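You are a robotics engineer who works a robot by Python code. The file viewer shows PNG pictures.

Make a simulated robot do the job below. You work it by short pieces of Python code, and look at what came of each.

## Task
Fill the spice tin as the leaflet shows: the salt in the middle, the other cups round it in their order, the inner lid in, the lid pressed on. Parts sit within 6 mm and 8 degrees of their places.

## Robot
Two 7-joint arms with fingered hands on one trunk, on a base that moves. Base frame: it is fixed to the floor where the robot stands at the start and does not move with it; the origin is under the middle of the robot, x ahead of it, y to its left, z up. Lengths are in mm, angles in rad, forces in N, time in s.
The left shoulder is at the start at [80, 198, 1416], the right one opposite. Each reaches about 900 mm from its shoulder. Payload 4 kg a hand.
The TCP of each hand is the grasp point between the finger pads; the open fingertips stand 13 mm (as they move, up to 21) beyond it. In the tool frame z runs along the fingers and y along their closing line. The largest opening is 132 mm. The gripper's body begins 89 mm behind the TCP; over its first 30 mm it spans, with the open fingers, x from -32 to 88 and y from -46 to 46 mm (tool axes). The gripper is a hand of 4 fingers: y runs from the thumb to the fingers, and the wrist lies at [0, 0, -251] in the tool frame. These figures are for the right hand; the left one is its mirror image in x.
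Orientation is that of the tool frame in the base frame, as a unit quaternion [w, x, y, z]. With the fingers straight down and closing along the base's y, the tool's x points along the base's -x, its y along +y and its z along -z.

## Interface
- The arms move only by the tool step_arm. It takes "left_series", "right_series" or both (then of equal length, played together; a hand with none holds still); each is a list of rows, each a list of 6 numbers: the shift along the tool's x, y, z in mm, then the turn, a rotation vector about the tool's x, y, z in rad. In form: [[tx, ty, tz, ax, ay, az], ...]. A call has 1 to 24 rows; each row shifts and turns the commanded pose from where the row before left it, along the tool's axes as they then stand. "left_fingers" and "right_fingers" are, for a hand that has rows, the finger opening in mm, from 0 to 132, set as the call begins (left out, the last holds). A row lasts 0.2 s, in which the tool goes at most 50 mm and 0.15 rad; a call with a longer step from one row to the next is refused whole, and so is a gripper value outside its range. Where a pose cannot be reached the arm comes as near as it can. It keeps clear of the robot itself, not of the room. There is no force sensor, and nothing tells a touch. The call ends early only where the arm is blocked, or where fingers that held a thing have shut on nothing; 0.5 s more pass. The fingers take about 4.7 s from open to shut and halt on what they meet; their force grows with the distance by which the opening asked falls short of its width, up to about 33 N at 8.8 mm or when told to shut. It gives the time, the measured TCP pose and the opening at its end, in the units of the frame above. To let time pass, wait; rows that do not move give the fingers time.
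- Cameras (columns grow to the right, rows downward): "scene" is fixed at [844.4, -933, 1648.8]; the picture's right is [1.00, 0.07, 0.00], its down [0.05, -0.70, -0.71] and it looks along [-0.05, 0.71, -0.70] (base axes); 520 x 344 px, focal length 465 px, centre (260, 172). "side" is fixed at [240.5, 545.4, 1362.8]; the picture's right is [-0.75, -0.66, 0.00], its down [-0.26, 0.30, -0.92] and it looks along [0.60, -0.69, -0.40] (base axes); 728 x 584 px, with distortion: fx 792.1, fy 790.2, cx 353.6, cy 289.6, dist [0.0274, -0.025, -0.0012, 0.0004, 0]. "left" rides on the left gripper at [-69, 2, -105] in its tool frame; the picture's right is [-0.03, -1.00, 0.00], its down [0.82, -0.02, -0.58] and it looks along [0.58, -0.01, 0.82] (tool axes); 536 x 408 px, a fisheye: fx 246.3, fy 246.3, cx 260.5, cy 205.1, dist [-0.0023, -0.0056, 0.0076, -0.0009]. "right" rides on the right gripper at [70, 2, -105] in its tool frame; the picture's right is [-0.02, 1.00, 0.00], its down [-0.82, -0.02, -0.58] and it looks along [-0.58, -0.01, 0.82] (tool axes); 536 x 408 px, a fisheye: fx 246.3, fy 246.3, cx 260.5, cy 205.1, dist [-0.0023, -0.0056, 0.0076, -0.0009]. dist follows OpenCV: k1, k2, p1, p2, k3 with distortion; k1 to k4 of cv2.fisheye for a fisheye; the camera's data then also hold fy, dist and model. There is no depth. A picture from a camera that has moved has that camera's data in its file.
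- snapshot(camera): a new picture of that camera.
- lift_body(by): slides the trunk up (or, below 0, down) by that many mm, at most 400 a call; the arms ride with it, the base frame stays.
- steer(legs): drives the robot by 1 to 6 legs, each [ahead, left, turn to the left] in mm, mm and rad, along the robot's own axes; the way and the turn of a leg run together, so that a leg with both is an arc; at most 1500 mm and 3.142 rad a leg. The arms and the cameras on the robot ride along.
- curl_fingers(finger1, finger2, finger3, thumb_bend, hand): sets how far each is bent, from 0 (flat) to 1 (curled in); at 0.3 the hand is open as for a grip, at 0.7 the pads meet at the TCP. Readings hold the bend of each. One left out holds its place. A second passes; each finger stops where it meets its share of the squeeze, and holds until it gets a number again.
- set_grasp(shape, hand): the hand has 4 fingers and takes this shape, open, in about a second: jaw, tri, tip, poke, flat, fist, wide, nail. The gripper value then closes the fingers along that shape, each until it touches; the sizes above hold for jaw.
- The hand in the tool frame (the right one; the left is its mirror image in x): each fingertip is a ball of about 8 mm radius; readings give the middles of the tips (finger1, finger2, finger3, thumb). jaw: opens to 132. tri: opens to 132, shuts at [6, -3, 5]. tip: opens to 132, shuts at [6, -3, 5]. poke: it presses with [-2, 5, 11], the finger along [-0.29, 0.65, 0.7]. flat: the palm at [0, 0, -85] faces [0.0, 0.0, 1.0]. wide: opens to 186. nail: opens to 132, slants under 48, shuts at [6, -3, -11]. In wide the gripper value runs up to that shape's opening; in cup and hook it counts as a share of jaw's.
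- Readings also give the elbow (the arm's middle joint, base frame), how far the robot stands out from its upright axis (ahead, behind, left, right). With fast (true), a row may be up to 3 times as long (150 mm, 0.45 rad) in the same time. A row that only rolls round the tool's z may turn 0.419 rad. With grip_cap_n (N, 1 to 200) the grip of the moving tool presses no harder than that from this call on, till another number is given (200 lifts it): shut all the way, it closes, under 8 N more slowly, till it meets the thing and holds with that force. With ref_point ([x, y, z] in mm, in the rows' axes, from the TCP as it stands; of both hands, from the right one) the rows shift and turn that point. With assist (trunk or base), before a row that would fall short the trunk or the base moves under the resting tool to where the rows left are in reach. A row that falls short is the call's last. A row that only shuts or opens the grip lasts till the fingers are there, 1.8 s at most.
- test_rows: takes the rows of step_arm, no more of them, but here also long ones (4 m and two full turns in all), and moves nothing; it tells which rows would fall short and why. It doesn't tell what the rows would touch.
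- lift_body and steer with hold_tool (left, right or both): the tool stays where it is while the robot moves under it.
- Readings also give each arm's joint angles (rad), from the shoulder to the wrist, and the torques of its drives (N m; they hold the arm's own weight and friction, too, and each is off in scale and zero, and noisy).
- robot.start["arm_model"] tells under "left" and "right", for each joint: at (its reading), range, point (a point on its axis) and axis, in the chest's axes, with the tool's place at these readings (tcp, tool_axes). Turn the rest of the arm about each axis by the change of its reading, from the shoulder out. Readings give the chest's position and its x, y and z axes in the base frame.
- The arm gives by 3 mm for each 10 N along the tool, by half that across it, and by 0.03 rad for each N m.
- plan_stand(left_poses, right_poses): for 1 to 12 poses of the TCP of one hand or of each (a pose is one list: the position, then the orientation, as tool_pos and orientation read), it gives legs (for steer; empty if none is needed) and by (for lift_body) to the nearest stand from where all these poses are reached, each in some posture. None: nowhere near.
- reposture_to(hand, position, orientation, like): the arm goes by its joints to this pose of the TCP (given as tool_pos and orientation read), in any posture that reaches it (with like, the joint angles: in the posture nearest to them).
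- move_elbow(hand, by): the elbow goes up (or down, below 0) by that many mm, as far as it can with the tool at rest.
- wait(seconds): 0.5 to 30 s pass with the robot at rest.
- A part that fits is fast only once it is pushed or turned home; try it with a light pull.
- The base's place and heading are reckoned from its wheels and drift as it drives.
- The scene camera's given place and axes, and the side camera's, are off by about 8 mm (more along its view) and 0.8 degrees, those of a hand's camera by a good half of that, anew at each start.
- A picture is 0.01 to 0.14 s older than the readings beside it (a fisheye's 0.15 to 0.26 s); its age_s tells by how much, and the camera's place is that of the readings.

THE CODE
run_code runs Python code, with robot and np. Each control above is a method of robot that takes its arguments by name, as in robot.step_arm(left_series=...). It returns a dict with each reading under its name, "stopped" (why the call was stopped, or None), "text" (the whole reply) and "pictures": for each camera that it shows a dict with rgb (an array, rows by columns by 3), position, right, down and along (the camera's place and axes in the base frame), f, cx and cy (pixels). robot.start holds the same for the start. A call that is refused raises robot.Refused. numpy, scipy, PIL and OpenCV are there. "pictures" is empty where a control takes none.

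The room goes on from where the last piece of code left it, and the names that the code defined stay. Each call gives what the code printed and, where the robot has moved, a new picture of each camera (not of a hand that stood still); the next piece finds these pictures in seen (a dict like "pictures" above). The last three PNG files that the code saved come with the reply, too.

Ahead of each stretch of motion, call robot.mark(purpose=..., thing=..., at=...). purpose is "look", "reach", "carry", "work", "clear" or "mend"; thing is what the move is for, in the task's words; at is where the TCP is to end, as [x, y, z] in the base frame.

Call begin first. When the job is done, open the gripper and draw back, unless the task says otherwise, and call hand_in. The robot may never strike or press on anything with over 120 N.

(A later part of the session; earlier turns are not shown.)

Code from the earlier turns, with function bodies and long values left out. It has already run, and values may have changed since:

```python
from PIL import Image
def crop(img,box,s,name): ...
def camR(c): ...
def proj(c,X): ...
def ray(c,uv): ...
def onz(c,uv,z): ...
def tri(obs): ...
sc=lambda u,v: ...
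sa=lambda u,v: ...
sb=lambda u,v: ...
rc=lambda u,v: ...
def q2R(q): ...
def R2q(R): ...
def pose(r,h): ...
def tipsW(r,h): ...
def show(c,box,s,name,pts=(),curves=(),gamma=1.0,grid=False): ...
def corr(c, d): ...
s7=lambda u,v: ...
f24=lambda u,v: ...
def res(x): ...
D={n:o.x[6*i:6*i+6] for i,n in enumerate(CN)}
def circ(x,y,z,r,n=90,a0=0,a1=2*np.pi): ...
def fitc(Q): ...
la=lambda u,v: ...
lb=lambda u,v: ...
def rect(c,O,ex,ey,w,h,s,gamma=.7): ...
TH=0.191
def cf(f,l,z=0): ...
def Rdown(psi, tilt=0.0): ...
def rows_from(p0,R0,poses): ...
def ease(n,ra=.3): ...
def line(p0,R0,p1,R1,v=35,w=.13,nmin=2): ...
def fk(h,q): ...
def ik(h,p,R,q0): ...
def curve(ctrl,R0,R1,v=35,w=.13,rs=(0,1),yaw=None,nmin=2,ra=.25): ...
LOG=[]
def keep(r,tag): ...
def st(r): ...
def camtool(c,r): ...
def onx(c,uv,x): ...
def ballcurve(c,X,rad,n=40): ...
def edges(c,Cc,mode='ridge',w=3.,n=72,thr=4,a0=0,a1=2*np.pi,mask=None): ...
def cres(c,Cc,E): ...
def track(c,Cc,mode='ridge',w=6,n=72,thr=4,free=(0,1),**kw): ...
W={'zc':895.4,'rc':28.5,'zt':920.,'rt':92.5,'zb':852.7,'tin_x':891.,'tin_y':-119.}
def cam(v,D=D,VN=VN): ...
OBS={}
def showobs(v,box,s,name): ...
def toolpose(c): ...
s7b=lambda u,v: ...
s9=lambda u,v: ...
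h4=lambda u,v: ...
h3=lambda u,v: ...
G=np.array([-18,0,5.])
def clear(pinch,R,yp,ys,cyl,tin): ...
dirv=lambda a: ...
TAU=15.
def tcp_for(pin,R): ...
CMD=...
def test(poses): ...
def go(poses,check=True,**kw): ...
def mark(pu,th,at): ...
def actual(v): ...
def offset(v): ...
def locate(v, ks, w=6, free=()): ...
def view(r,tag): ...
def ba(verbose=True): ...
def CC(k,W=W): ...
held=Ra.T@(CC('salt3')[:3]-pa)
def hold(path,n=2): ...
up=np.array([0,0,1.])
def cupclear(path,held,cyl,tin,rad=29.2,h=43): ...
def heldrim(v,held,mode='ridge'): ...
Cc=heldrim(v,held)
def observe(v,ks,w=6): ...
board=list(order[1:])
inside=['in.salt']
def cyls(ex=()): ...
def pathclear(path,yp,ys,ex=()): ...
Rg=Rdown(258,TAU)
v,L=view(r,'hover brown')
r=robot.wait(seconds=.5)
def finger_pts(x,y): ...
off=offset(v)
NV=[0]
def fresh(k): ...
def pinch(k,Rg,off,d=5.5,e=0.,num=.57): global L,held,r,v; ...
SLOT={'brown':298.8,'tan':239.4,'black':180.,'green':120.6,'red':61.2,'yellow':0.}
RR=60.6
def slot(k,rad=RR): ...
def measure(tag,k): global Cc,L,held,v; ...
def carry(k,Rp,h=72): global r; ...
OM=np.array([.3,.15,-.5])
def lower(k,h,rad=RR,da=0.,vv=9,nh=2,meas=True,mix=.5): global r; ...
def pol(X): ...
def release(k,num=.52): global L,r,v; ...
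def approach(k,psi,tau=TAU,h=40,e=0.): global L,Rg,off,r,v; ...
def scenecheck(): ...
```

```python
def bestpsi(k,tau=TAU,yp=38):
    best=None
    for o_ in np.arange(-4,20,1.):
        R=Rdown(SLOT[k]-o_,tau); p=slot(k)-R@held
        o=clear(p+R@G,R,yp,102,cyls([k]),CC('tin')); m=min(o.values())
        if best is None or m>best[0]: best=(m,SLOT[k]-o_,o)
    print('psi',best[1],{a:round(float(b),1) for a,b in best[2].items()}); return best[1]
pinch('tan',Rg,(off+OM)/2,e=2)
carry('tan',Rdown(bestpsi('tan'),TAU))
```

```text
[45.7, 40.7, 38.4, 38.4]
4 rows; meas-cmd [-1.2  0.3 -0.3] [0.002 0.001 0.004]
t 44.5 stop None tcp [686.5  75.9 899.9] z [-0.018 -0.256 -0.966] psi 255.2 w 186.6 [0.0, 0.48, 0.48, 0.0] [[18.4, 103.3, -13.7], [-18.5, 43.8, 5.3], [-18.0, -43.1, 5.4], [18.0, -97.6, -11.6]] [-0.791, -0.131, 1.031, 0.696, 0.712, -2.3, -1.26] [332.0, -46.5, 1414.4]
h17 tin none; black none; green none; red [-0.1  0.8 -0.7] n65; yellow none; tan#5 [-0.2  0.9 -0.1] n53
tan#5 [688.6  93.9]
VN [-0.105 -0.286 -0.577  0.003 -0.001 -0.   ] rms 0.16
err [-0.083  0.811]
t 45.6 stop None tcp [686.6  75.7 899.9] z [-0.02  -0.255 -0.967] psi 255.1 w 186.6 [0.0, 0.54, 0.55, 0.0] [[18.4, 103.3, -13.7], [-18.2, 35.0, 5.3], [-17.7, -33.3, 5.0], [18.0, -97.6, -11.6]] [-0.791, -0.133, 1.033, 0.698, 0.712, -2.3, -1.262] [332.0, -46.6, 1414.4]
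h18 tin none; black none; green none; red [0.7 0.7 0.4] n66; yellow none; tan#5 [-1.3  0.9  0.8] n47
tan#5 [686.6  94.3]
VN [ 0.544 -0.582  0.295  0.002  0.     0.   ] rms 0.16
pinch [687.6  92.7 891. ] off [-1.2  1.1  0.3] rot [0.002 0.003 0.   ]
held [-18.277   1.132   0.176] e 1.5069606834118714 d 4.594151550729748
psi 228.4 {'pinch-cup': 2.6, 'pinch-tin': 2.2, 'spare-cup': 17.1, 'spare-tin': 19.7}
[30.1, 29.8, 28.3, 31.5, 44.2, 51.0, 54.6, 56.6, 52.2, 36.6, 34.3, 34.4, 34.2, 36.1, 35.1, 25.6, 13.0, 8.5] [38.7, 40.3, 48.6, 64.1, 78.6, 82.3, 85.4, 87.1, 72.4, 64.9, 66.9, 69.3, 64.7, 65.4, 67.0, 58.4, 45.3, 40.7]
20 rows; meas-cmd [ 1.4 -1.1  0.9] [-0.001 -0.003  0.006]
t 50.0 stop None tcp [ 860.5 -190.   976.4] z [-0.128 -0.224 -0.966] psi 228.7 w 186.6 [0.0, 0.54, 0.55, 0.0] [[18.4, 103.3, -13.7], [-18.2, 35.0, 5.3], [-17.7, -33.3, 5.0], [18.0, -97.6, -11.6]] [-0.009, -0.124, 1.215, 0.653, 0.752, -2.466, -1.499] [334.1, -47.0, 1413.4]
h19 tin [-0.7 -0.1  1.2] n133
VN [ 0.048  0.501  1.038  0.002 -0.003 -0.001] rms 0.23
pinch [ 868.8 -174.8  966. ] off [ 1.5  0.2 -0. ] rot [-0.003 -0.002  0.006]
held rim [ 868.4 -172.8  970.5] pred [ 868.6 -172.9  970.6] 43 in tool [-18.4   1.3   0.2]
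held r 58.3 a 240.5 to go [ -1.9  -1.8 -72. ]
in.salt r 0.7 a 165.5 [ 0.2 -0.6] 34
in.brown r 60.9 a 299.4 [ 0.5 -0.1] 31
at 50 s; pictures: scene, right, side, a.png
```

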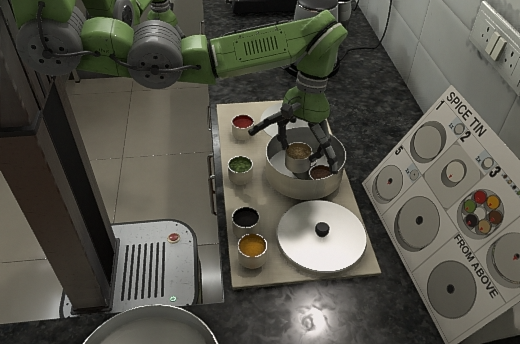

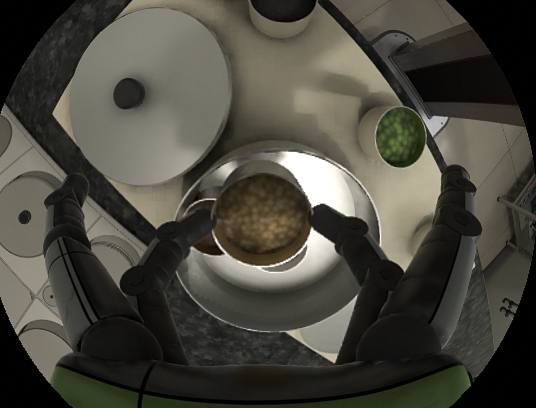

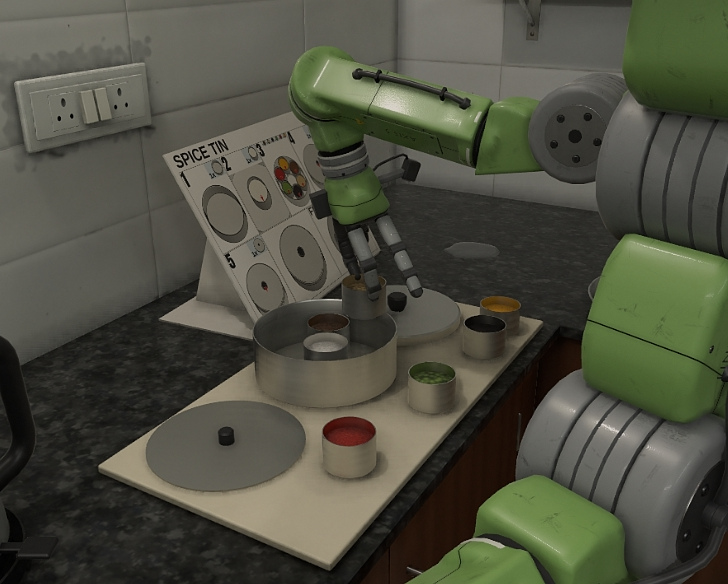

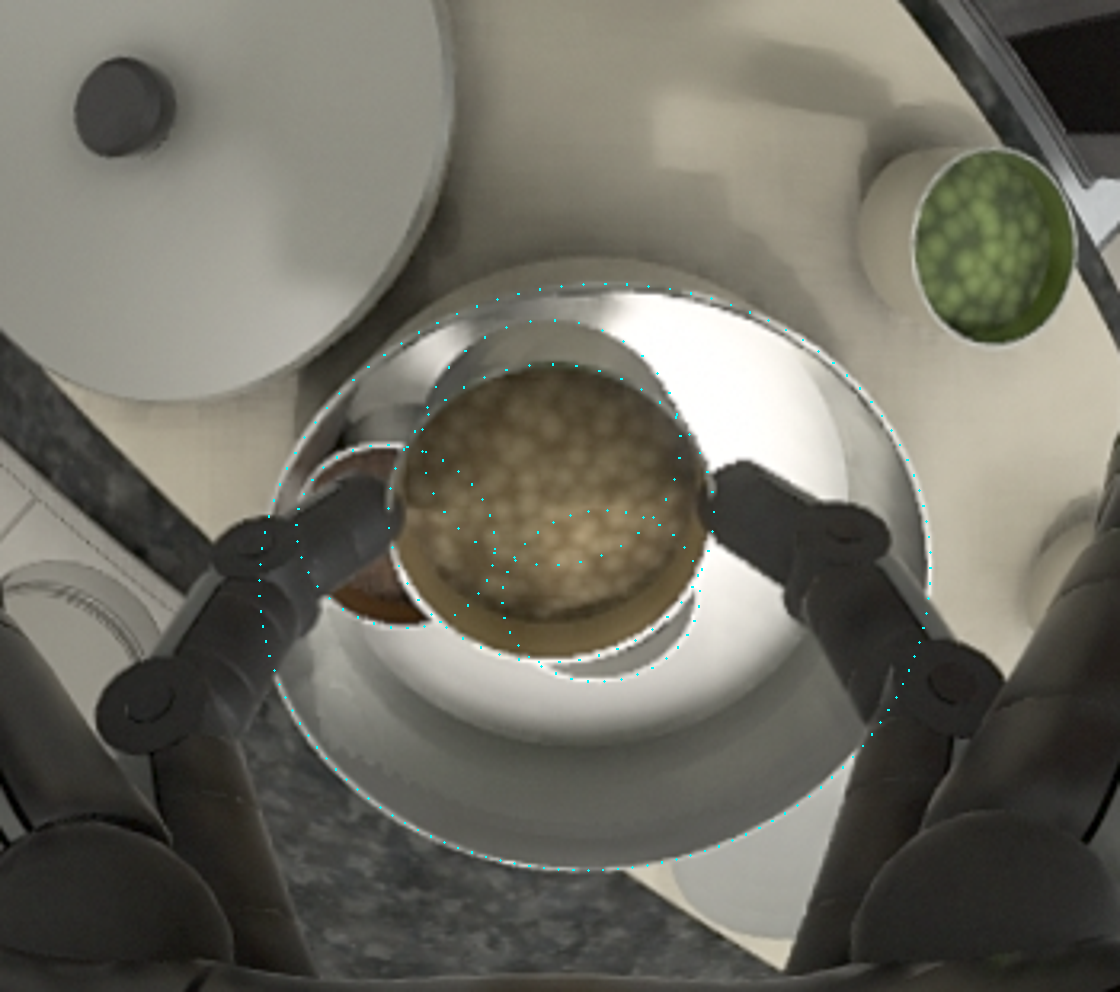

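```python
def gaps():
    g={j:round(float(np.linalg.norm(Cc[:2]-CC(j)[:2])-58),1) for j in inside}; g['wall']=round(float(91.7-29-np.linalg.norm(Cc[:2]-CC('tin')[:2])),1); print('gaps',g); return min(g.values())
W['in.salt_x'],W['in.salt_y']=886.2,-117.3
lower('tan',48,da=-1.)
assert gaps()>.7
lower('tan',0,vv=10); gaps()
```

```text
6 rows; meas-cmd [0.3 0.9 1. ] [ 0.    -0.     0.005]
t 51.3 stop None tcp [ 857.1 -189.4  952.8] z [-0.13  -0.223 -0.966] psi 228.7 w 186.6 [0.0, 0.54, 0.55, 0.0] [[18.4, 103.3, -13.7], [-18.2, 35.0, 5.3], [-17.7, -33.3, 5.0], [18.0, -97.6, -11.6]] [-0.009, -0.129, 1.148, 0.684, 0.702, -2.393, -1.545] [334.1, -47.0, 1413.4]
h20 tin [-0.8 -0.9  0.9] n122
VN [ 0.211  1.361  0.908  0.002 -0.002 -0.001] rms 0.2
pinch [ 864.3 -175.1  942.4] off [-0.8  1.4  0.1] rot [-0.003 -0.002  0.004]
held rim [ 863.9 -173.   946.9] pred [ 863.9 -173.   947. ] 43 in tool [-18.4   1.4   0.2]
held r 60.1 a 236.5 to go [  2.7  -1.6 -48.3]
in.salt r 0.5 a 143.0 [ 0.3 -0. ] 47
in.brown r 60.8 a 299.2 [ 0.3 -0.2] 34
gaps {'in.salt': 2.0, 'in.brown': 4.6, 'wall': 2.6}
8 rows; meas-cmd [-2.8  0.7  2.9] [-0.001 -0.003  0.006]
t 53.0 stop None tcp [ 856.2 -190.6  906.6] z [-0.128 -0.224 -0.966] psi 228.7 w 186.6 [0.0, 0.54, 0.55, 0.0] [[18.4, 103.3, -13.7], [-18.2, 35.0, 5.3], [-17.7, -33.3, 5.0], [18.0, -97.6, -11.6]] [-0.007, -0.077, 0.991, 0.693, 0.595, -2.229, -1.639] [333.9, -47.0, 1413.4]
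h21 tin [0.7 0.5 0.6] n46
VN [ 0.244 -0.864  0.166  0.001  0.    -0.   ] rms 0.2
pinch [ 865.8 -176.7  896.3] off [-1.4  0.7  2. ] rot [-0.002 -0.001  0.005]
held rim [ 865.4 -174.7  900.7] pred [ 865.4 -174.6  900.8] 40 in tool [-18.4   1.3   0.3]
held r 61.1 a 238.4 to go [ 1.2  0.1 -2.1]
in.salt r 0.6 a 138.2 [0.2 0.1] 72
in.brown r 60.9 a 299.5 [0.6 0. ] 45
gaps {'in.salt': 3.0, 'in.brown': 3.4, 'wall': 1.6}
at 53 s; pictures: scene, right, side, a.png
```

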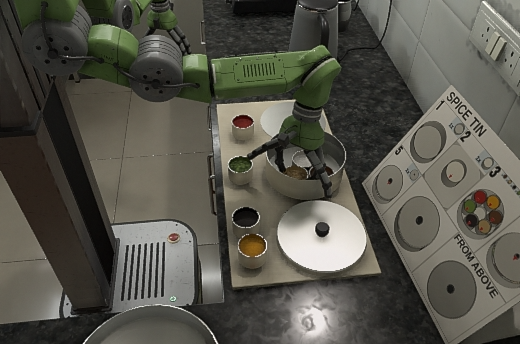

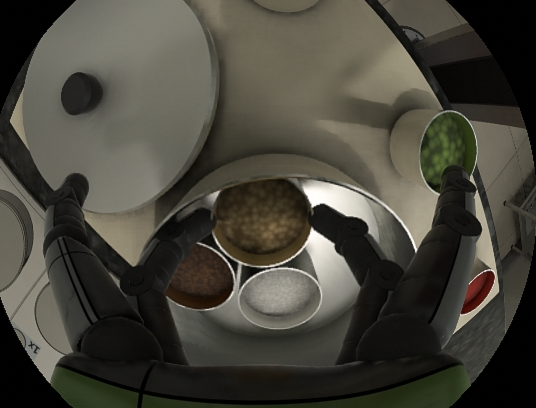

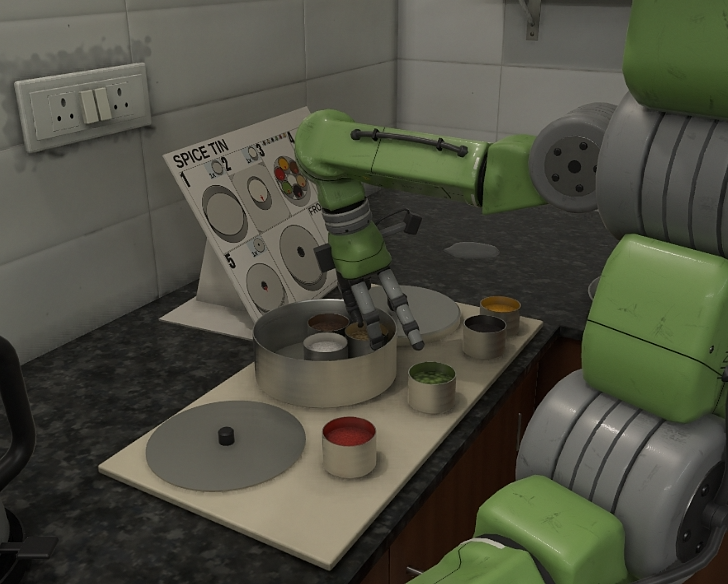

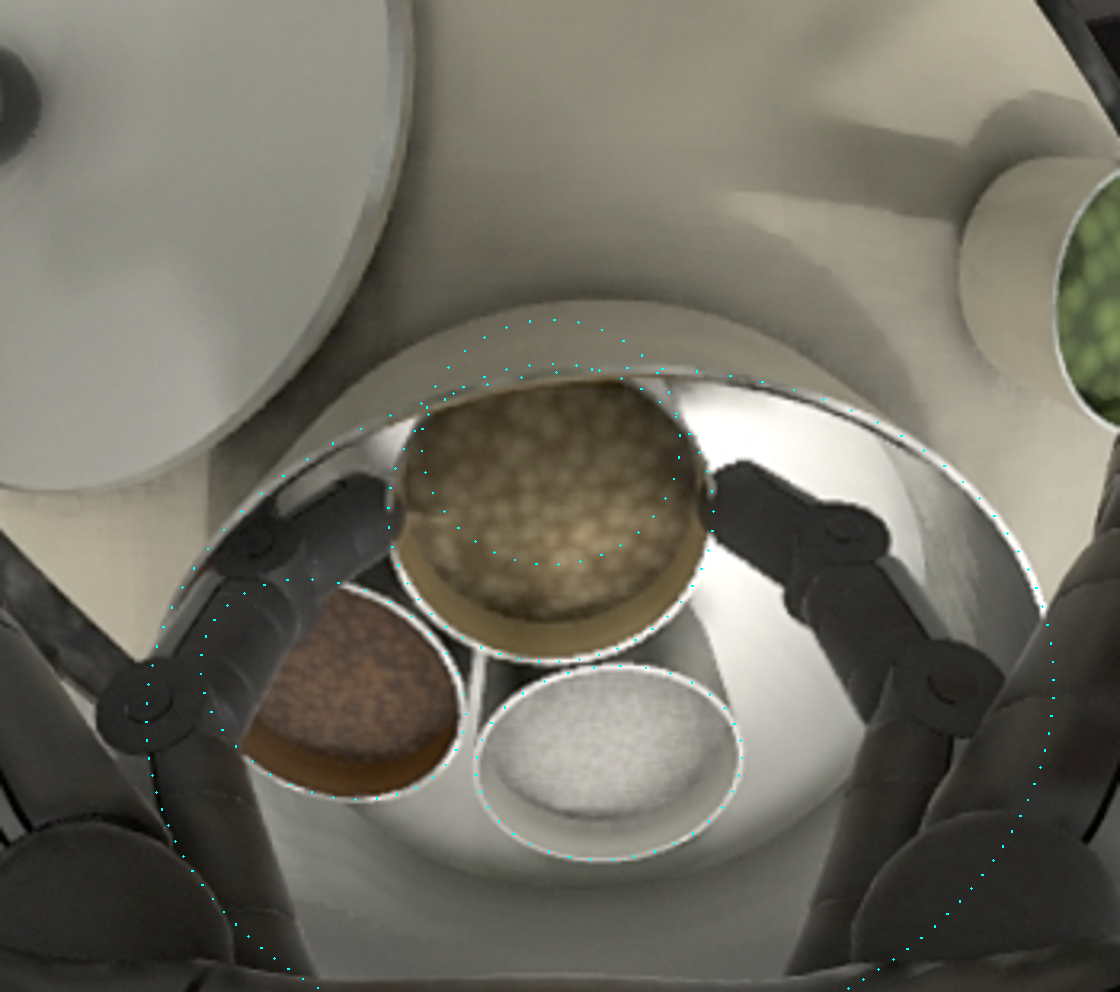

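```python
def trim(k,da=0.,rad=RR,h=0.):
    global r
    pp=CMD['p']+np.r_[CC('tin')[:2],W['zc']+3+h]+rad*dirv(SLOT[k]+da)-Cc[:3]
    mark('carry','the %s cup'%k,pp); r=go(hold([(pp,CMD['R'])],1)); measure(k+' trim',k); gaps()
trim('tan',da=.3)
assert abs(Cc[2]-W['zc']-3)<1.6
release('tan',.525)
```

```text
2 rows; meas-cmd [-1.2  0.   1.2] [ 0.    -0.     0.005]
t 53.5 stop None tcp [ 859.2 -191.3  902.8] z [-0.13  -0.223 -0.966] psi 228.7 w 186.6 [0.0, 0.54, 0.55, 0.0] [[18.4, 103.3, -13.7], [-18.2, 35.0, 5.3], [-17.7, -33.3, 5.0], [18.0, -97.6, -11.6]] [-0.003, -0.061, 0.976, 0.688, 0.59, -2.217, -1.646] [333.9, -46.9, 1413.5]
h22 tin [ 2.  -0.5 -0.6] n41
VN [ 1.648 -0.374 -0.755 -0.     0.002 -0.001] rms 0.22
pinch [ 866.7 -176.4  894.1] off [-1.9  1.   2. ] rot [0.001 0.001 0.006]
held rim [ 866.4 -174.3  898.4] pred [ 866.4 -174.4  898.6] 40 in tool [-18.5   1.3   0.3]
held r 60.4 a 239.2 to go [ 0.2 -0.3  0.1]
in.salt r 1.0 a 177.7 [-0.2 -0.4] 72
in.brown r 60.8 a 298.7 [-0.1 -0.5] 45
gaps {'in.salt': 2.3, 'in.brown': 2.4, 'wall': 2.3}
t 54.8 stop None tcp [ 859.2 -192.   903.3] z [-0.128 -0.224 -0.966] psi 228.7 w 186.6 [0.0, 0.52, 0.55, 0.0] [[18.4, 103.3, -13.7], [-18.5, 37.4, 5.7], [-17.6, -32.9, 6.4], [18.0, -97.6, -11.6]] [-0.003, -0.063, 0.977, 0.689, 0.588, -2.217, -1.648] [334.0, -47.2, 1413.4]
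h23 tin [ 2.5 -4.5 -0.2] n42; in.salt [ 2.7 -4.1 -0.9] n72; in.brown [ 3.5 -4.  -0.4] n46; in.tan [ 2.4 -3.8 -0.1] n40
in.salt [ 886.3 -117.1]
in.brown [ 927.  -163.2]
in.tan [ 866.6 -173.4]
VN [ 3.852  2.113  0.686 -0.003  0.004 -0.001] rms 0.17
pinch [ 866.3 -173.   893.7] off [-2.3  4.5  1.6] rot [ 0.004 -0.     0.007]
in.salt r 0.8 a 135.5
in.brown r 60.7 a 300.2
in.tan r 59.5 a 239.0
at 55 s; pictures: scene, side, a.png
```

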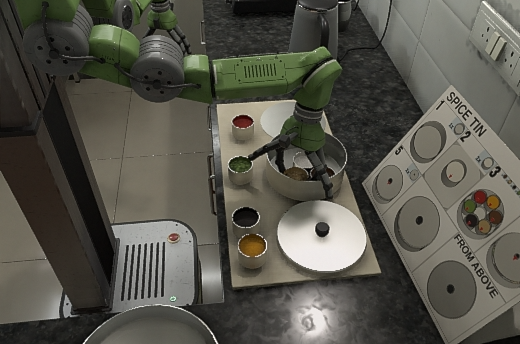

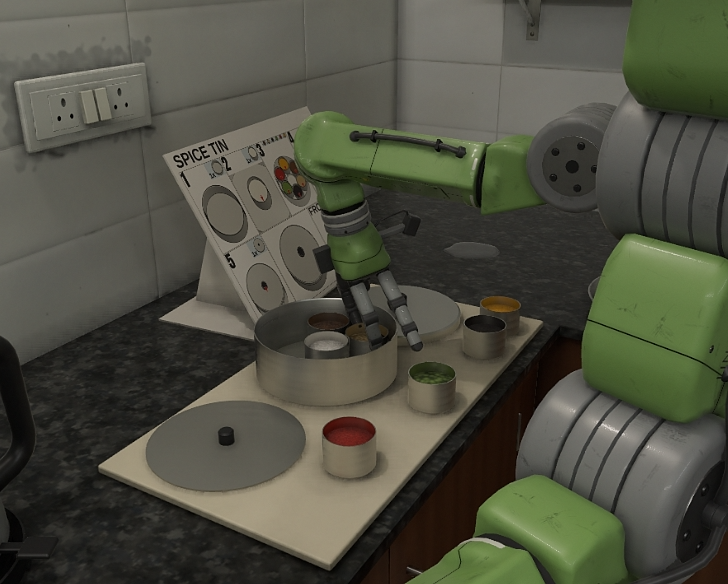

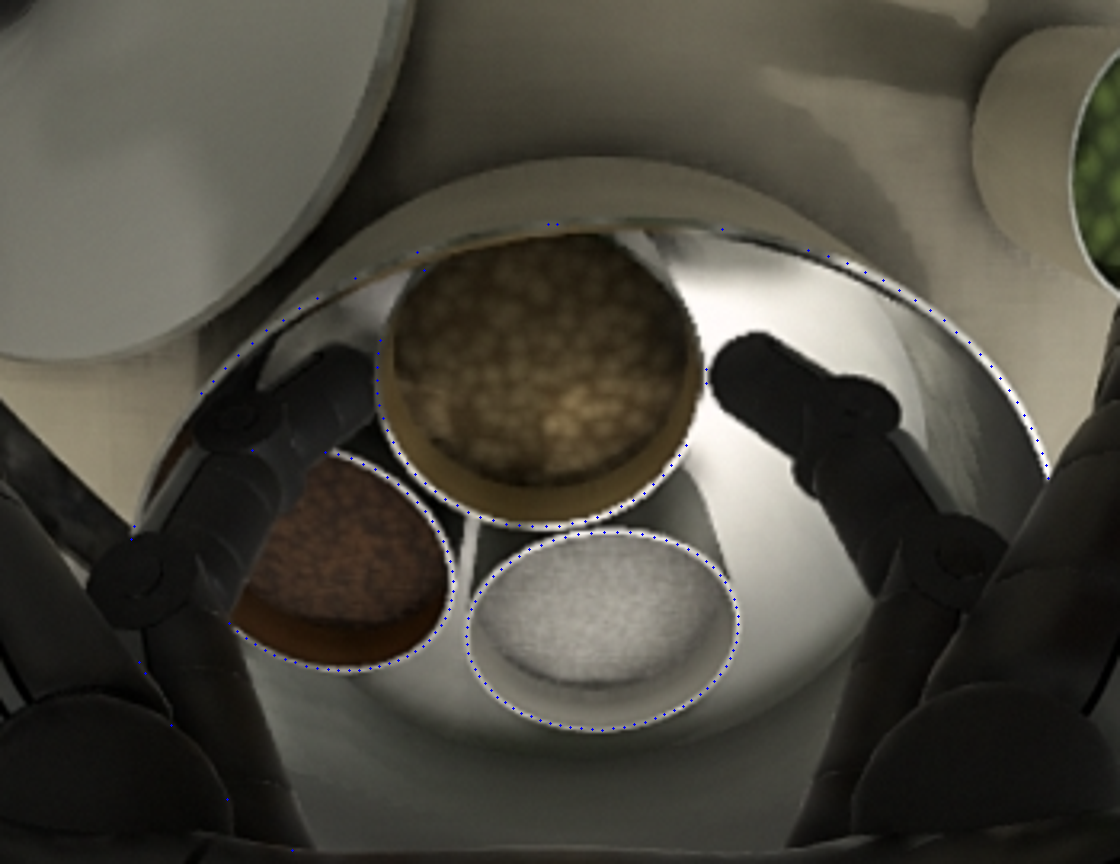

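```python
for i in range(19,len(LOG)):
    l=LOG[i]; o=[l['tag']]
    for cn in('scene','side'):
        c2,E=track(corr(l['pics'][cn],D[cn]),CC('tin'),w=4,n=180); o.append((cn,(c2-CC('tin'))[:2].round(1),len(E[0])))
    c=corr(l['pics']['right'],D['right']); c2,E=track(c,CC('green'),w=5,free=(0,1,2)); o.append(('green',(c2-CC('green')).round(1)))
    print(o, l['pics']['right']['position'], l['r']['right_joint torques'])
ims=[np.asarray(Image.fromarray(((LOG[i]['pics']['right']['rgb']/255.)**.55*255).astype(np.uint8)).crop((110,160,430,320)).resize((1280,640),Image.BICUBIC)) for i in (22,23)]
Image.fromarray(np.vstack(ims)).save('a.png')
ims=[np.asarray(Image.fromarray(((LOG[i]['pics']['scene']['rgb']/255.)**.6*255).astype(np.uint8)).crop((260,125,360,210)).resize((700,595),Image.BICUBIC)) for i in (22,23)]
Image.fromarray(np.hstack(ims)).save('b.png')
```

```text
['tan over tin', ('scene', array([ 0.1, -1.1]), 134), ('side', array([-0.6,  0.2]), 83), ('green', array([-0.4,  0.1,  1.1,  0. ]))] [ 837.7 -222.4 1096.2] [-0.69, 12.06, 10.62, 5.17, -0.28, -0.56, -0.1]
['tan h48', ('scene', array([ 0.1, -1.4]), 120), ('side', array([-0.7,  0.2]), 77), ('green', array([-0.6, -0.4,  0.5,  0. ]))] [ 832.9 -223.4 1072.2] [-0.5, 12.22, 10.39, 5.39, -0.36, -0.45, -0.1]
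['tan h0', ('scene', array([ 0.1, -1.7]), 120), ('side', array([-0.5,  0.1]), 85), ('green', array([0.4, 1.2, 0.1, 0. ]))] [ 835.8 -223.2 1026.1] [0.14, 13.26, 9.97, 4.74, -0.35, -0.43, -0.13]
['tan trim', ('scene', array([ 0.1, -1.5]), 114), ('side', array([-0.6,  0.1]), 82), ('green', array([ 1.6,  0.1, -1.4,  0. ]))] [ 838.1 -224.2 1022.8] [-0.14, 12.52, 10.02, 5.07, -0.51, -0.52, -0.12]
['tan released', ('scene', array([ 1.9, -5.1]), 120), ('side', array([ 1. , -3.6]), 69), ('green', array([ 0.3, -0. , -0.3,  0. ]))] [ 838.  -224.7 1022.8] [-0.28, 12.36, 9.95, 5.02, -0.25, -0.54, -0.04]
at 55 s; pictures: a.png, b.png
```

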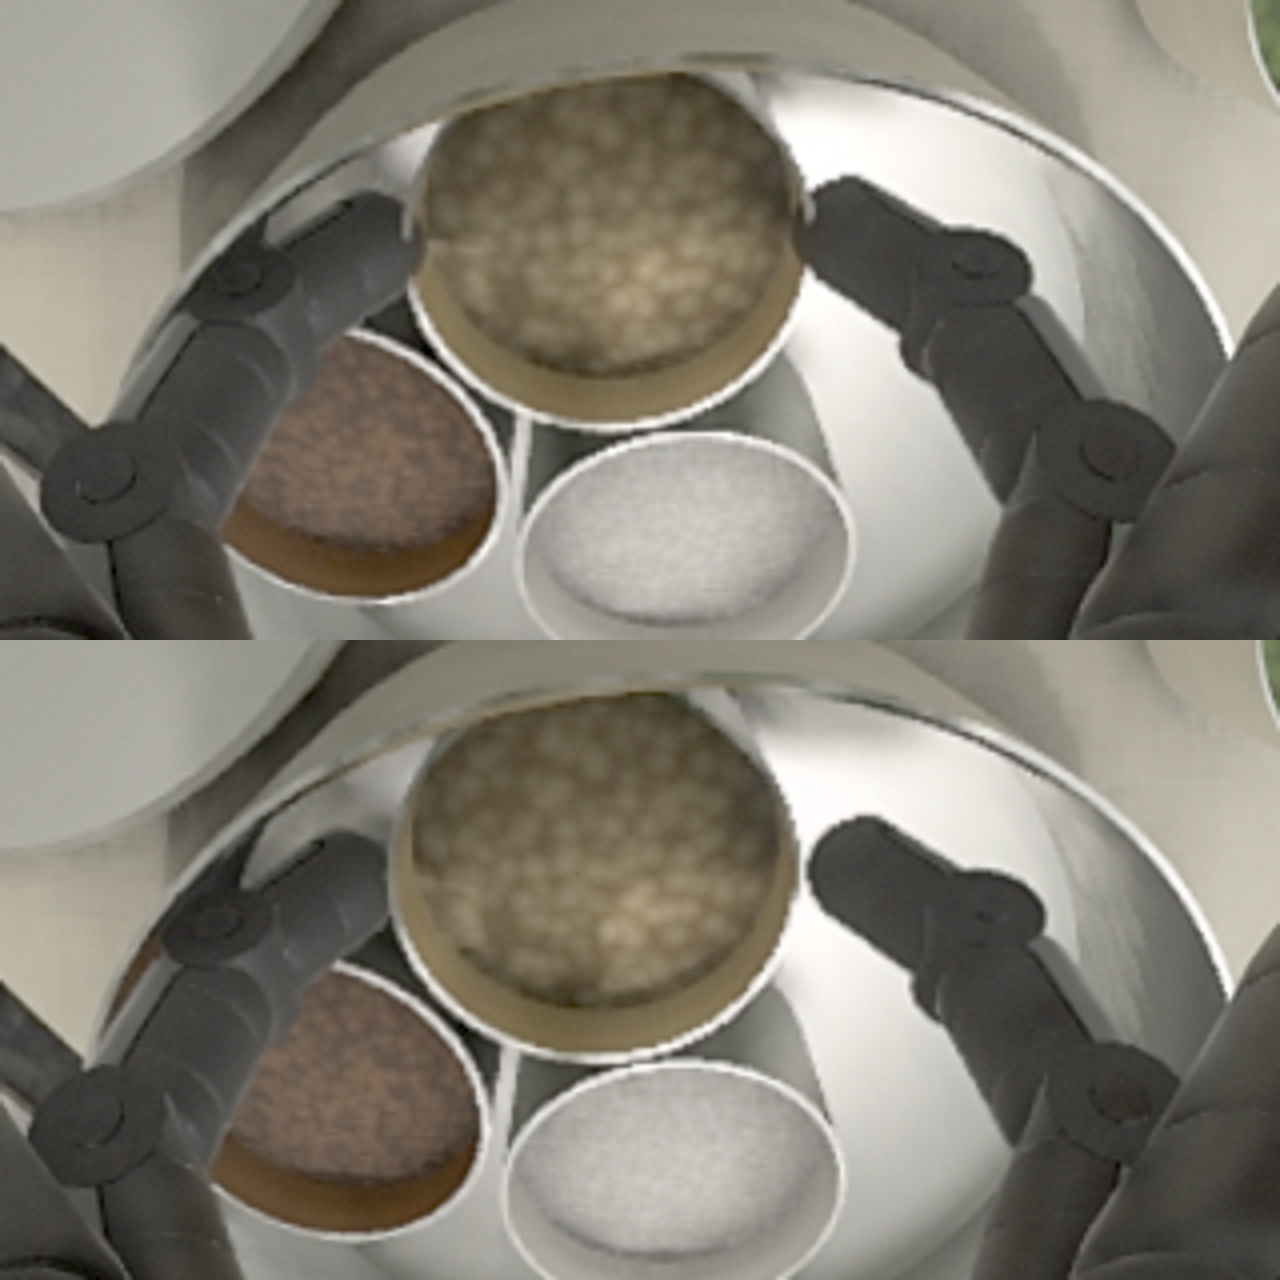

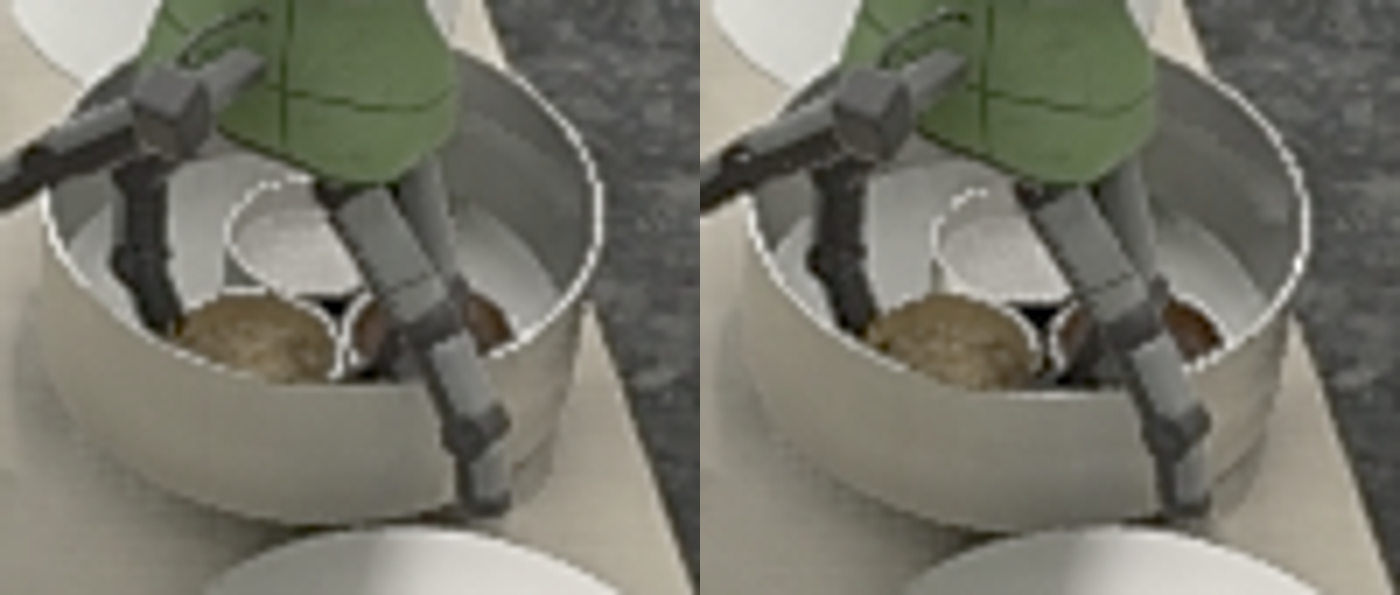

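```python
r=robot.wait(seconds=.5); st(r)
# retire the old tin place
def rename(old,new):
    W[new+'_x'],W[new+'_y']=W[old+'_x'],W[old+'_y']
    for kk in list(OBS):
        if kk[1]==old: OBS[kk[0],new]=OBS.pop(kk)
for kk in list(OBS):
    if kk[0] in('h22','h23'): del OBS[kk]
def shift_tin(d):
    NV[0]+=1
    for j in ['tin']+inside:
        rename(j,j+'#%d'%NV[0]); W[j+'_x']+=d[0]; W[j+'_y']+=d[1]
shift_tin([1.7,-3.9])
v,L=view(r,'tan released 2'); locate(v,['tin','green'],free=inside,w=4); offset(v)
for j in inside: print(j,pol(CC(j)))
ims=[np.asarray(Image.fromarray(((LOG[i]['pics']['right']['rgb']/255.)**.55*255).astype(np.uint8)).crop((110,160,430,320)).resize((1280,640),Image.BICUBIC)) for i in (23,24)]
Image.fromarray(np.vstack(ims)).save('a.png')
```

```text
t 55.3 stop None tcp [ 858.9 -191.7  903.2] z [-0.128 -0.224 -0.966] psi 228.7 w 186.6 [0.0, 0.53, 0.52, 0.0] [[18.4, 103.3, -13.7], [-18.2, 36.6, 5.2], [-18.5, -38.2, 5.2], [18.0, -97.6, -11.6]] [-0.003, -0.063, 0.977, 0.689, 0.588, -2.217, -1.646] [333.9, -47.0, 1413.4]
h24 tin [ 0.6 -0.4 -0.5] n38; green [ 0.1  0.  -0.4] n57; in.salt [ 0.7 -0.2 -0.8] n72; in.brown [ 0.6 -0.5 -0.3] n47; in.tan [-0.3  0.6 -0.8] n41
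in.salt [ 888.1 -121.1]
in.brown [ 928.9 -167. ]
in.tan [ 867.4 -176.6]
VN [ 0.574 -0.156 -0.27  -0.003 -0.    -0.002] rms 0.17
pinch [ 867.9 -176.9  893.7] off [-0.8  0.6  1.6] rot [ 0.001 -0.003  0.006]
in.salt r 0.6 a 134.7
in.brown r 60.8 a 300.5
in.tan r 59.1 a 238.0
at 55 s; pictures: scene, side, a.png
```

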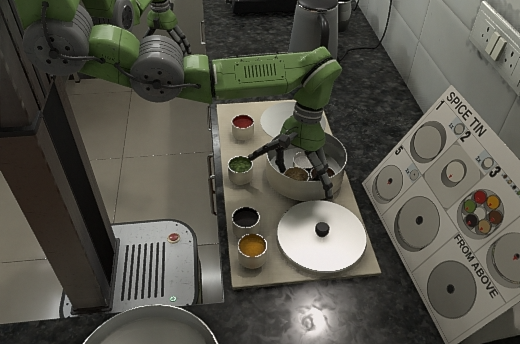

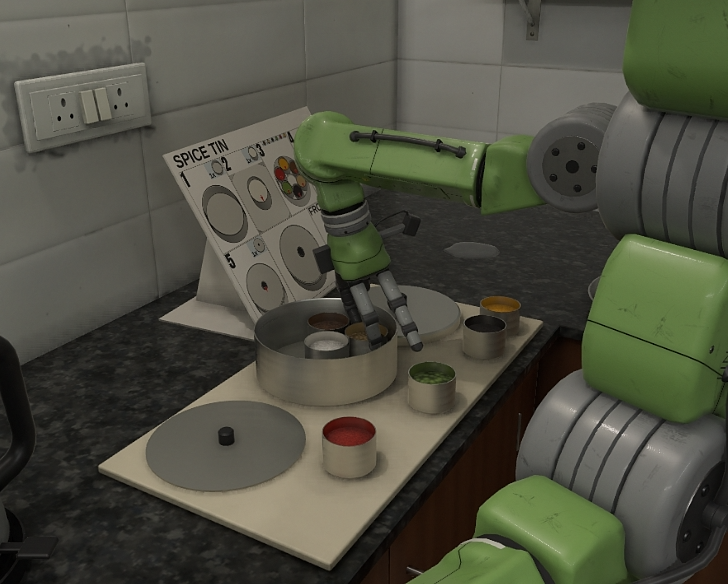

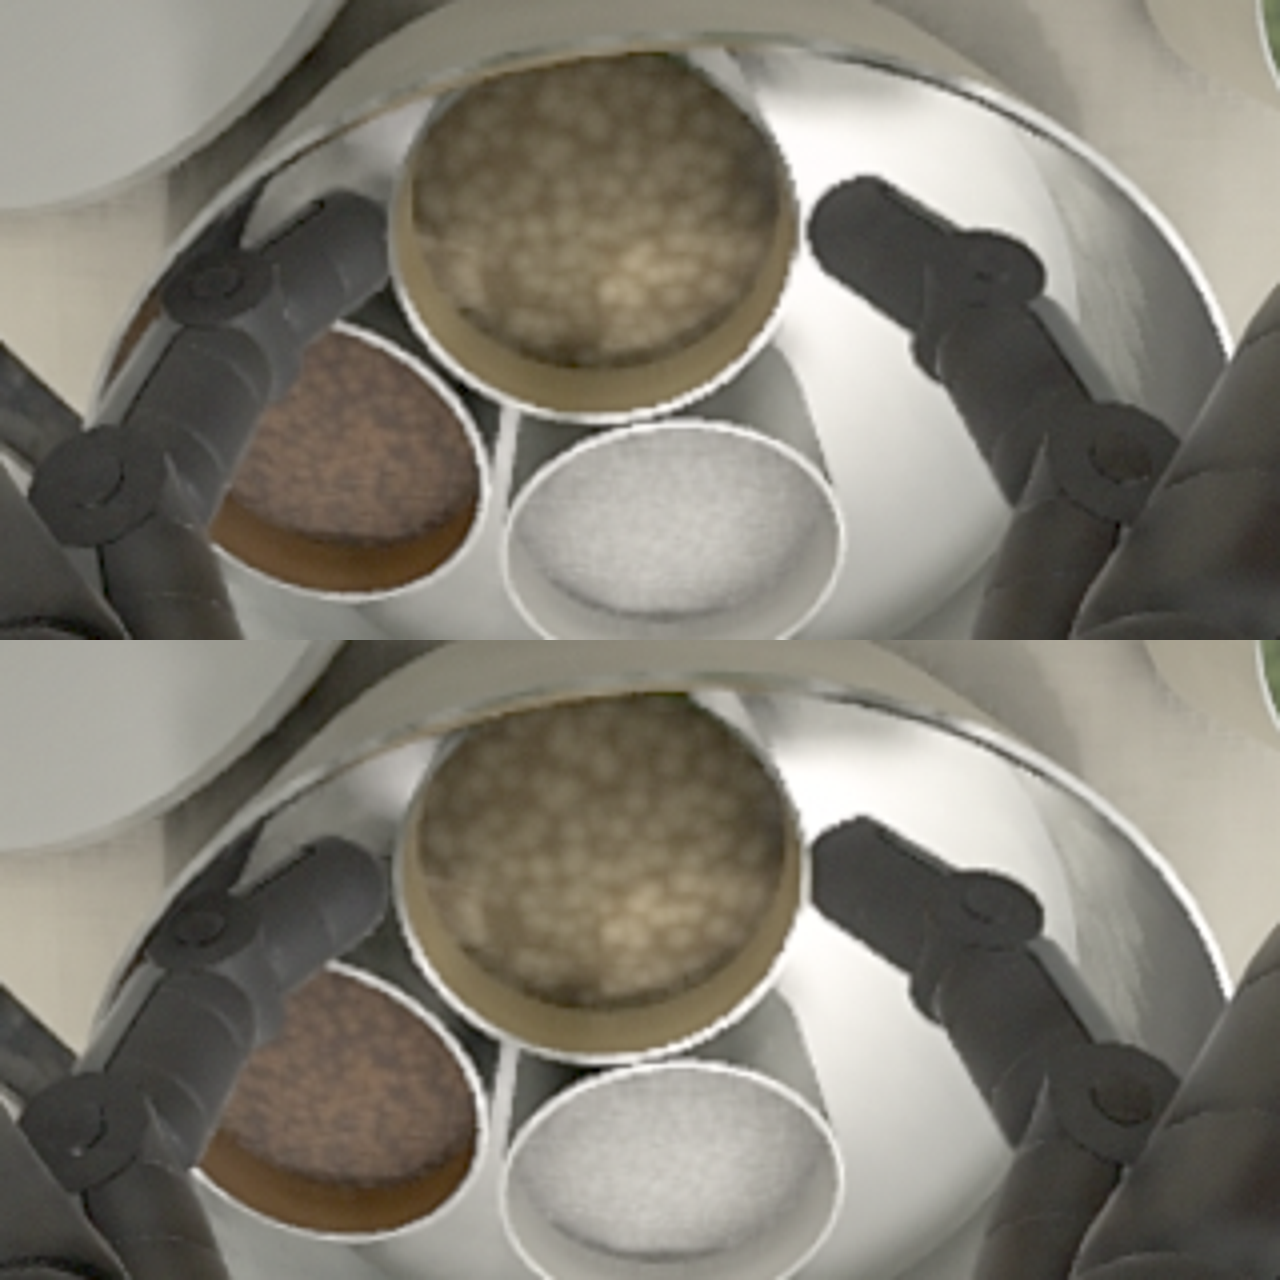

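```python
def finger_pts(x,y):
    s=np.sign(y); y=abs(y)
    if y>90: J=[(102,-13),(86.5,-33.5),(67,-59),(36,-100)]
    else:
        J=[(y,5),(np.interp(y,[4.6,33.5,48,74],[22,43.5,53,64.5]),np.interp(y,[4.6,48,74],[-15,-20.5,-20])),(np.interp(y,[4.6,33.5,48,74],[37,51,55,55]),np.interp(y,[4.6,48,74],[-44,-52,-52])),(36,-100)]
    rad=[(8,8.8),(10.5,10.5),(11.5,11.5)]; out=[]
    for (a,b),(r0,r1) in zip(zip(J[:-1],J[1:]),rad):
        for t in np.linspace(0,1,14): out.append([x,s*(a[0]+t*(b[0]-a[0])),a[1]+t*(b[1]-a[1]),r0+t*(r1-r0)])
    return np.array(out)
SLOT.update(black=178.6,green=120.,red=61.3,yellow=.9); RR=60.8
for tau in (15,22,28):
  for e in (0,2,4):
    best=None
    for o_ in range(0,20):
        R=Rdown(SLOT['black']-o_,tau); o=clear(slot('black')+e*dirv(SLOT['black']-o_)-4.5*up,R,37.5,102,cyls(['black']),CC('tin')); m=min(o.values())
        if best is None or m>best[0]: best=(m,o_,{k:round(float(x),1) for k,x in o.items()})
    print(tau,e,best[1:])
  R=Rdown(168,tau); p=tcp_for(slot('black'),R); R1=Rdown(222,tau); p1=tcp_for(CC('black')[:3]-5*up,R1)
  print(test([(CMD['p']+70*up,CMD['R']),(p1+70*up,R1),(p1,R1),(p1+100*up,R1),(p+100*up,R),(p,R)]))
  for a in (200,210,220,230): print(a,{k:round(float(v),1) for k,v in clear(CC('black')[:3]-5*up,Rdown(a,tau),44,102,cyls(['black']),CC('tin')).items()})
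```

```text
15 0 (12, {'pinch-cup': 1.7, 'pinch-tin': 1.9, 'spare-cup': 54.2, 'spare-tin': 17.7})
15 2 (10, {'pinch-cup': 2.3, 'pinch-tin': 1.8, 'spare-cup': 52.1, 'spare-tin': 19.9})
15 4 (7, {'pinch-cup': 2.2, 'pinch-tin': 2.2, 'spare-cup': 47.5, 'spare-tin': 22.9})
every row is in reach
200 {'pinch-cup': -4.2, 'pinch-tin': 89.8, 'spare-cup': 14.0, 'spare-tin': 123.3}
210 {'pinch-cup': 1.6, 'pinch-tin': 98.5, 'spare-cup': 14.6, 'spare-tin': 134.7}
220 {'pinch-cup': 8.3, 'pinch-tin': 107.3, 'spare-cup': 18.0, 'spare-tin': 144.6}
230 {'pinch-cup': 15.7, 'pinch-tin': 107.7, 'spare-cup': 25.4, 'spare-tin': 145.0}
22 0 (14, {'pinch-cup': 2.0, 'pinch-tin': 2.5, 'spare-cup': 53.9, 'spare-tin': 16.3})
22 2 (12, {'pinch-cup': 2.5, 'pinch-tin': 2.5, 'spare-cup': 53.6, 'spare-tin': 18.0})
22 4 (9, {'pinch-cup': 2.4, 'pinch-tin': 3.0, 'spare-cup': 52.6, 'spare-tin': 20.4})
every row is in reach
200 {'pinch-cup': -3.9, 'pinch-tin': 83.0, 'spare-cup': 17.3, 'spare-tin': 115.7}
210 {'pinch-cup': 1.6, 'pinch-tin': 90.6, 'spare-cup': 18.0, 'spare-tin': 126.4}
220 {'pinch-cup': 8.3, 'pinch-tin': 98.3, 'spare-cup': 21.5, 'spare-tin': 134.9}
230 {'pinch-cup': 15.7, 'pinch-tin': 98.7, 'spare-cup': 28.8, 'spare-tin': 135.3}
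28 0 (16, {'pinch-cup': 2.2, 'pinch-tin': 2.7, 'spare-cup': 53.6, 'spare-tin': 14.4})
28 2 (14, {'pinch-cup': 2.7, 'pinch-tin': 2.7, 'spare-cup': 53.3, 'spare-tin': 16.7})
28 4 (12, {'pinch-cup': 3.2, 'pinch-tin': 2.7, 'spare-cup': 53.0, 'spare-tin': 18.2})
every row is in reach
200 {'pinch-cup': -3.8, 'pinch-tin': 76.3, 'spare-cup': 19.9, 'spare-tin': 108.8}
210 {'pinch-cup': 1.6, 'pinch-tin': 82.7, 'spare-cup': 20.7, 'spare-tin': 118.3}
220 {'pinch-cup': 8.3, 'pinch-tin': 89.4, 'spare-cup': 24.4, 'spare-tin': 125.7}
230 {'pinch-cup': 15.7, 'pinch-tin': 89.8, 'spare-cup': 31.8, 'spare-tin': 126.0}
at 55 s; pictures: scene, side
```

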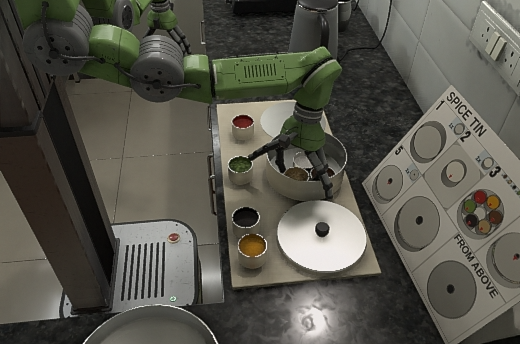

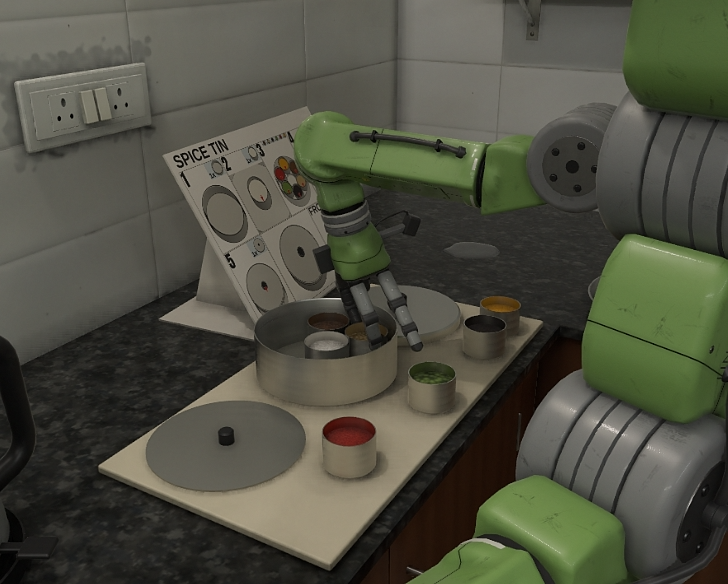

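```python
approach('black',225,tau=22,e=3); scenecheck()
```

```text
[-0.5, 6.6, 27.6, 40.8, 64.2, 62.9, 43.0, 28.1]
8 rows; meas-cmd [-2.2 -1.5 -0.2] [0.001 0.004 0.001]
t 57.4 stop None tcp [ 752.4 -322.6  941.8] z [-0.213 -0.309 -0.927] psi 225.2 w 186.6 [0.0, 0.52, 0.52, 0.0] [[18.4, 103.3, -13.7], [-18.2, 36.8, 5.6], [-17.8, -38.1, 5.8], [18.0, -97.6, -11.6]] [0.25, -0.555, 1.272, 0.99, 0.592, -2.436, -1.745] [333.6, -48.0, 1415.2]
t 58.2 stop None tcp [ 752.5 -322.1  942.2] z [-0.213 -0.311 -0.926] psi 225.1 w 186.6 [0.0, 0.48, 0.48, 0.0] [[18.4, 103.3, -13.7], [-18.8, 44.1, 4.8], [-17.6, -44.0, 4.3], [18.0, -97.6, -11.6]] [0.248, -0.557, 1.274, 0.99, 0.592, -2.438, -1.744] [333.4, -47.8, 1415.1]
h25 tin none; black [-0.1 -0.5  0.5] n60; green [-0.9 -7.1  6.9] n9 X; red none; yellow [-0.2 -0.2  0.4] n43
VN [ 0.064  0.303  0.173  0.     0.    -0.   ] rms 0.2
pinch [ 761.  -309.4  930.6] off [-1.8 -0.6  0. ] rot [0.001 0.005 0.002]
scene tin [ 0.3 -0.7] n94; in.salt [-0.4 -1.1] n62; in.brown [ 0.  -1.2] n47; in.tan [ 0. -0.] n44; black [-0.2  0.1] n61; green [-7.1  0.4] n15; red [-0.8  0. ] n40; yellow [-0.1 -0.1] n30
at 58 s; pictures: scene, right, side, a.png
```

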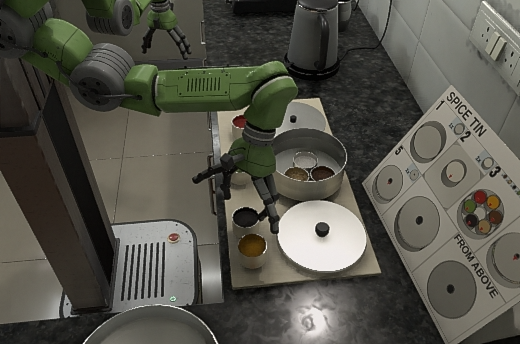

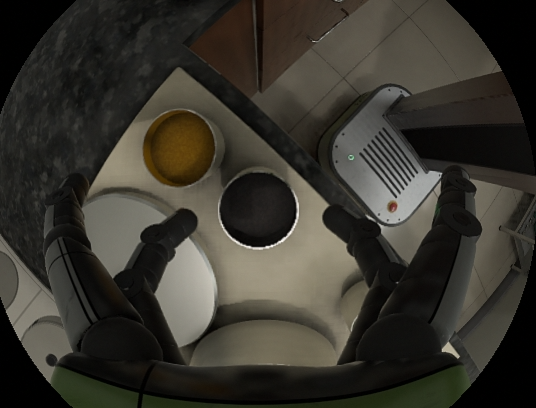

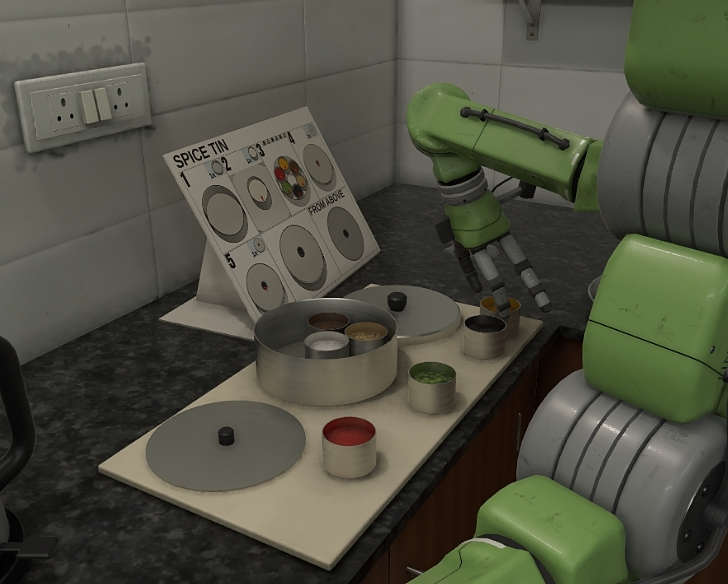

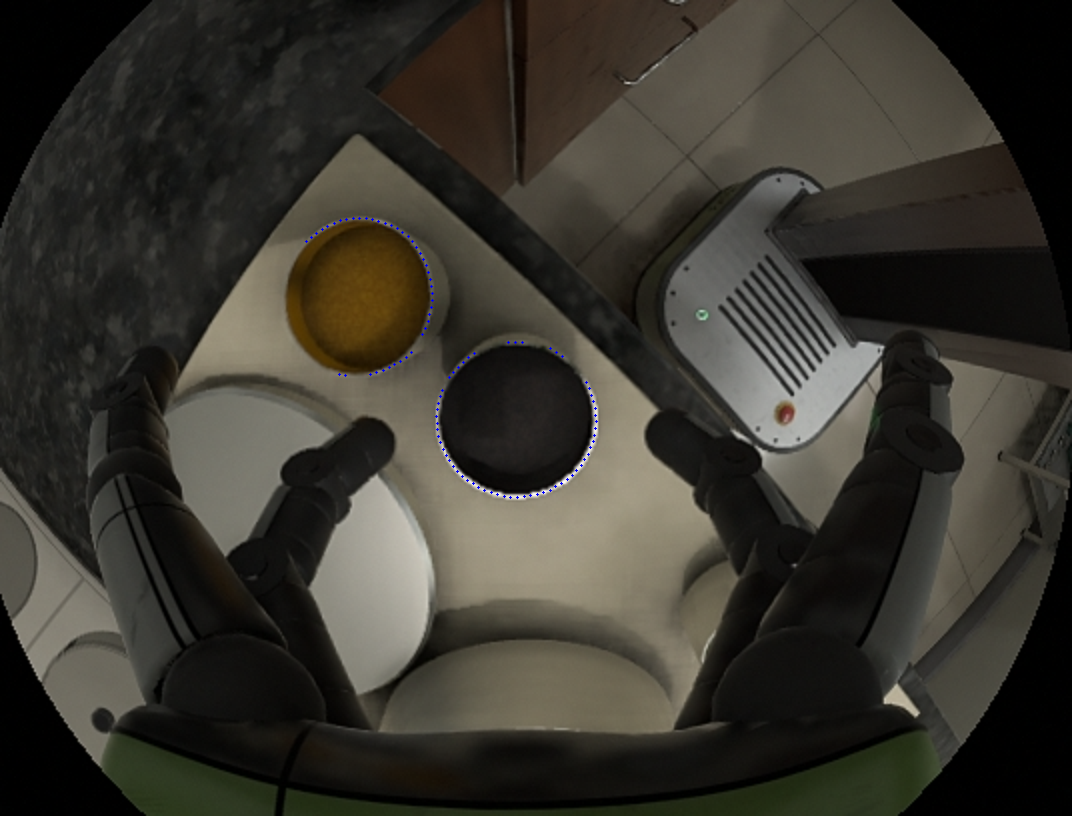

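```python
OM=np.array([-.3,.4,0.])
pinch('black',Rg,(off+OM)/2,e=3,d=5,num=.556)
```

```text
[24.1, 14.9, 9.7, 9.5]
4 rows; meas-cmd [-1.1 -0.   1.5] [-0.003  0.005  0.004]
t 59.3 stop None tcp [ 754.9 -320.9  903.5] z [-0.213 -0.314 -0.925] psi 225.3 w 186.6 [0.0, 0.48, 0.48, 0.0] [[18.4, 103.3, -13.7], [-18.8, 44.1, 4.8], [-17.6, -44.0, 4.3], [18.0, -97.6, -11.6]] [0.244, -0.483, 1.141, 0.965, 0.504, -2.3, -1.808] [333.4, -47.9, 1415.1]
h26 tin none; green none; red none; yellow [-0.3  1.2 -4.8] n47; black#11 [-0.3  1.1 -4.6] n47
black#11 [ 764.9 -306.5]
VN [-0.752  0.114 -4.16  -0.    -0.002  0.   ] rms 0.19
err [ 1.146 -0.49 ]
t 60.5 stop None tcp [ 753.9 -321.4  902.2] z [-0.214 -0.312 -0.926] psi 225.3 w 186.6 [0.0, 0.55, 0.54, 0.0] [[18.4, 103.3, -13.7], [-17.7, 33.2, 5.4], [-18.5, -33.6, 5.4], [18.0, -97.6, -11.6]] [0.246, -0.485, 1.141, 0.97, 0.501, -2.297, -1.812] [333.4, -47.9, 1415.1]
h27 tin none; green none; red none; yellow [ 0.1 -0.1 -0.4] n52; black#11 [ 0.7 -0.  -0.2] n48
black#11 [ 765.6 -306.5]
VN [ 0.128  0.167 -0.192  0.    -0.    -0.   ] rms 0.12
pinch [ 764.3 -309.   890.9] off [ 0.1 -0.4  0.4] rot [0.    0.004 0.001]
held [-18.875   0.429  -0.376] e 2.833282559318582 d 4.653015697016599
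at 61 s; pictures: scene, right, side, a.png
```

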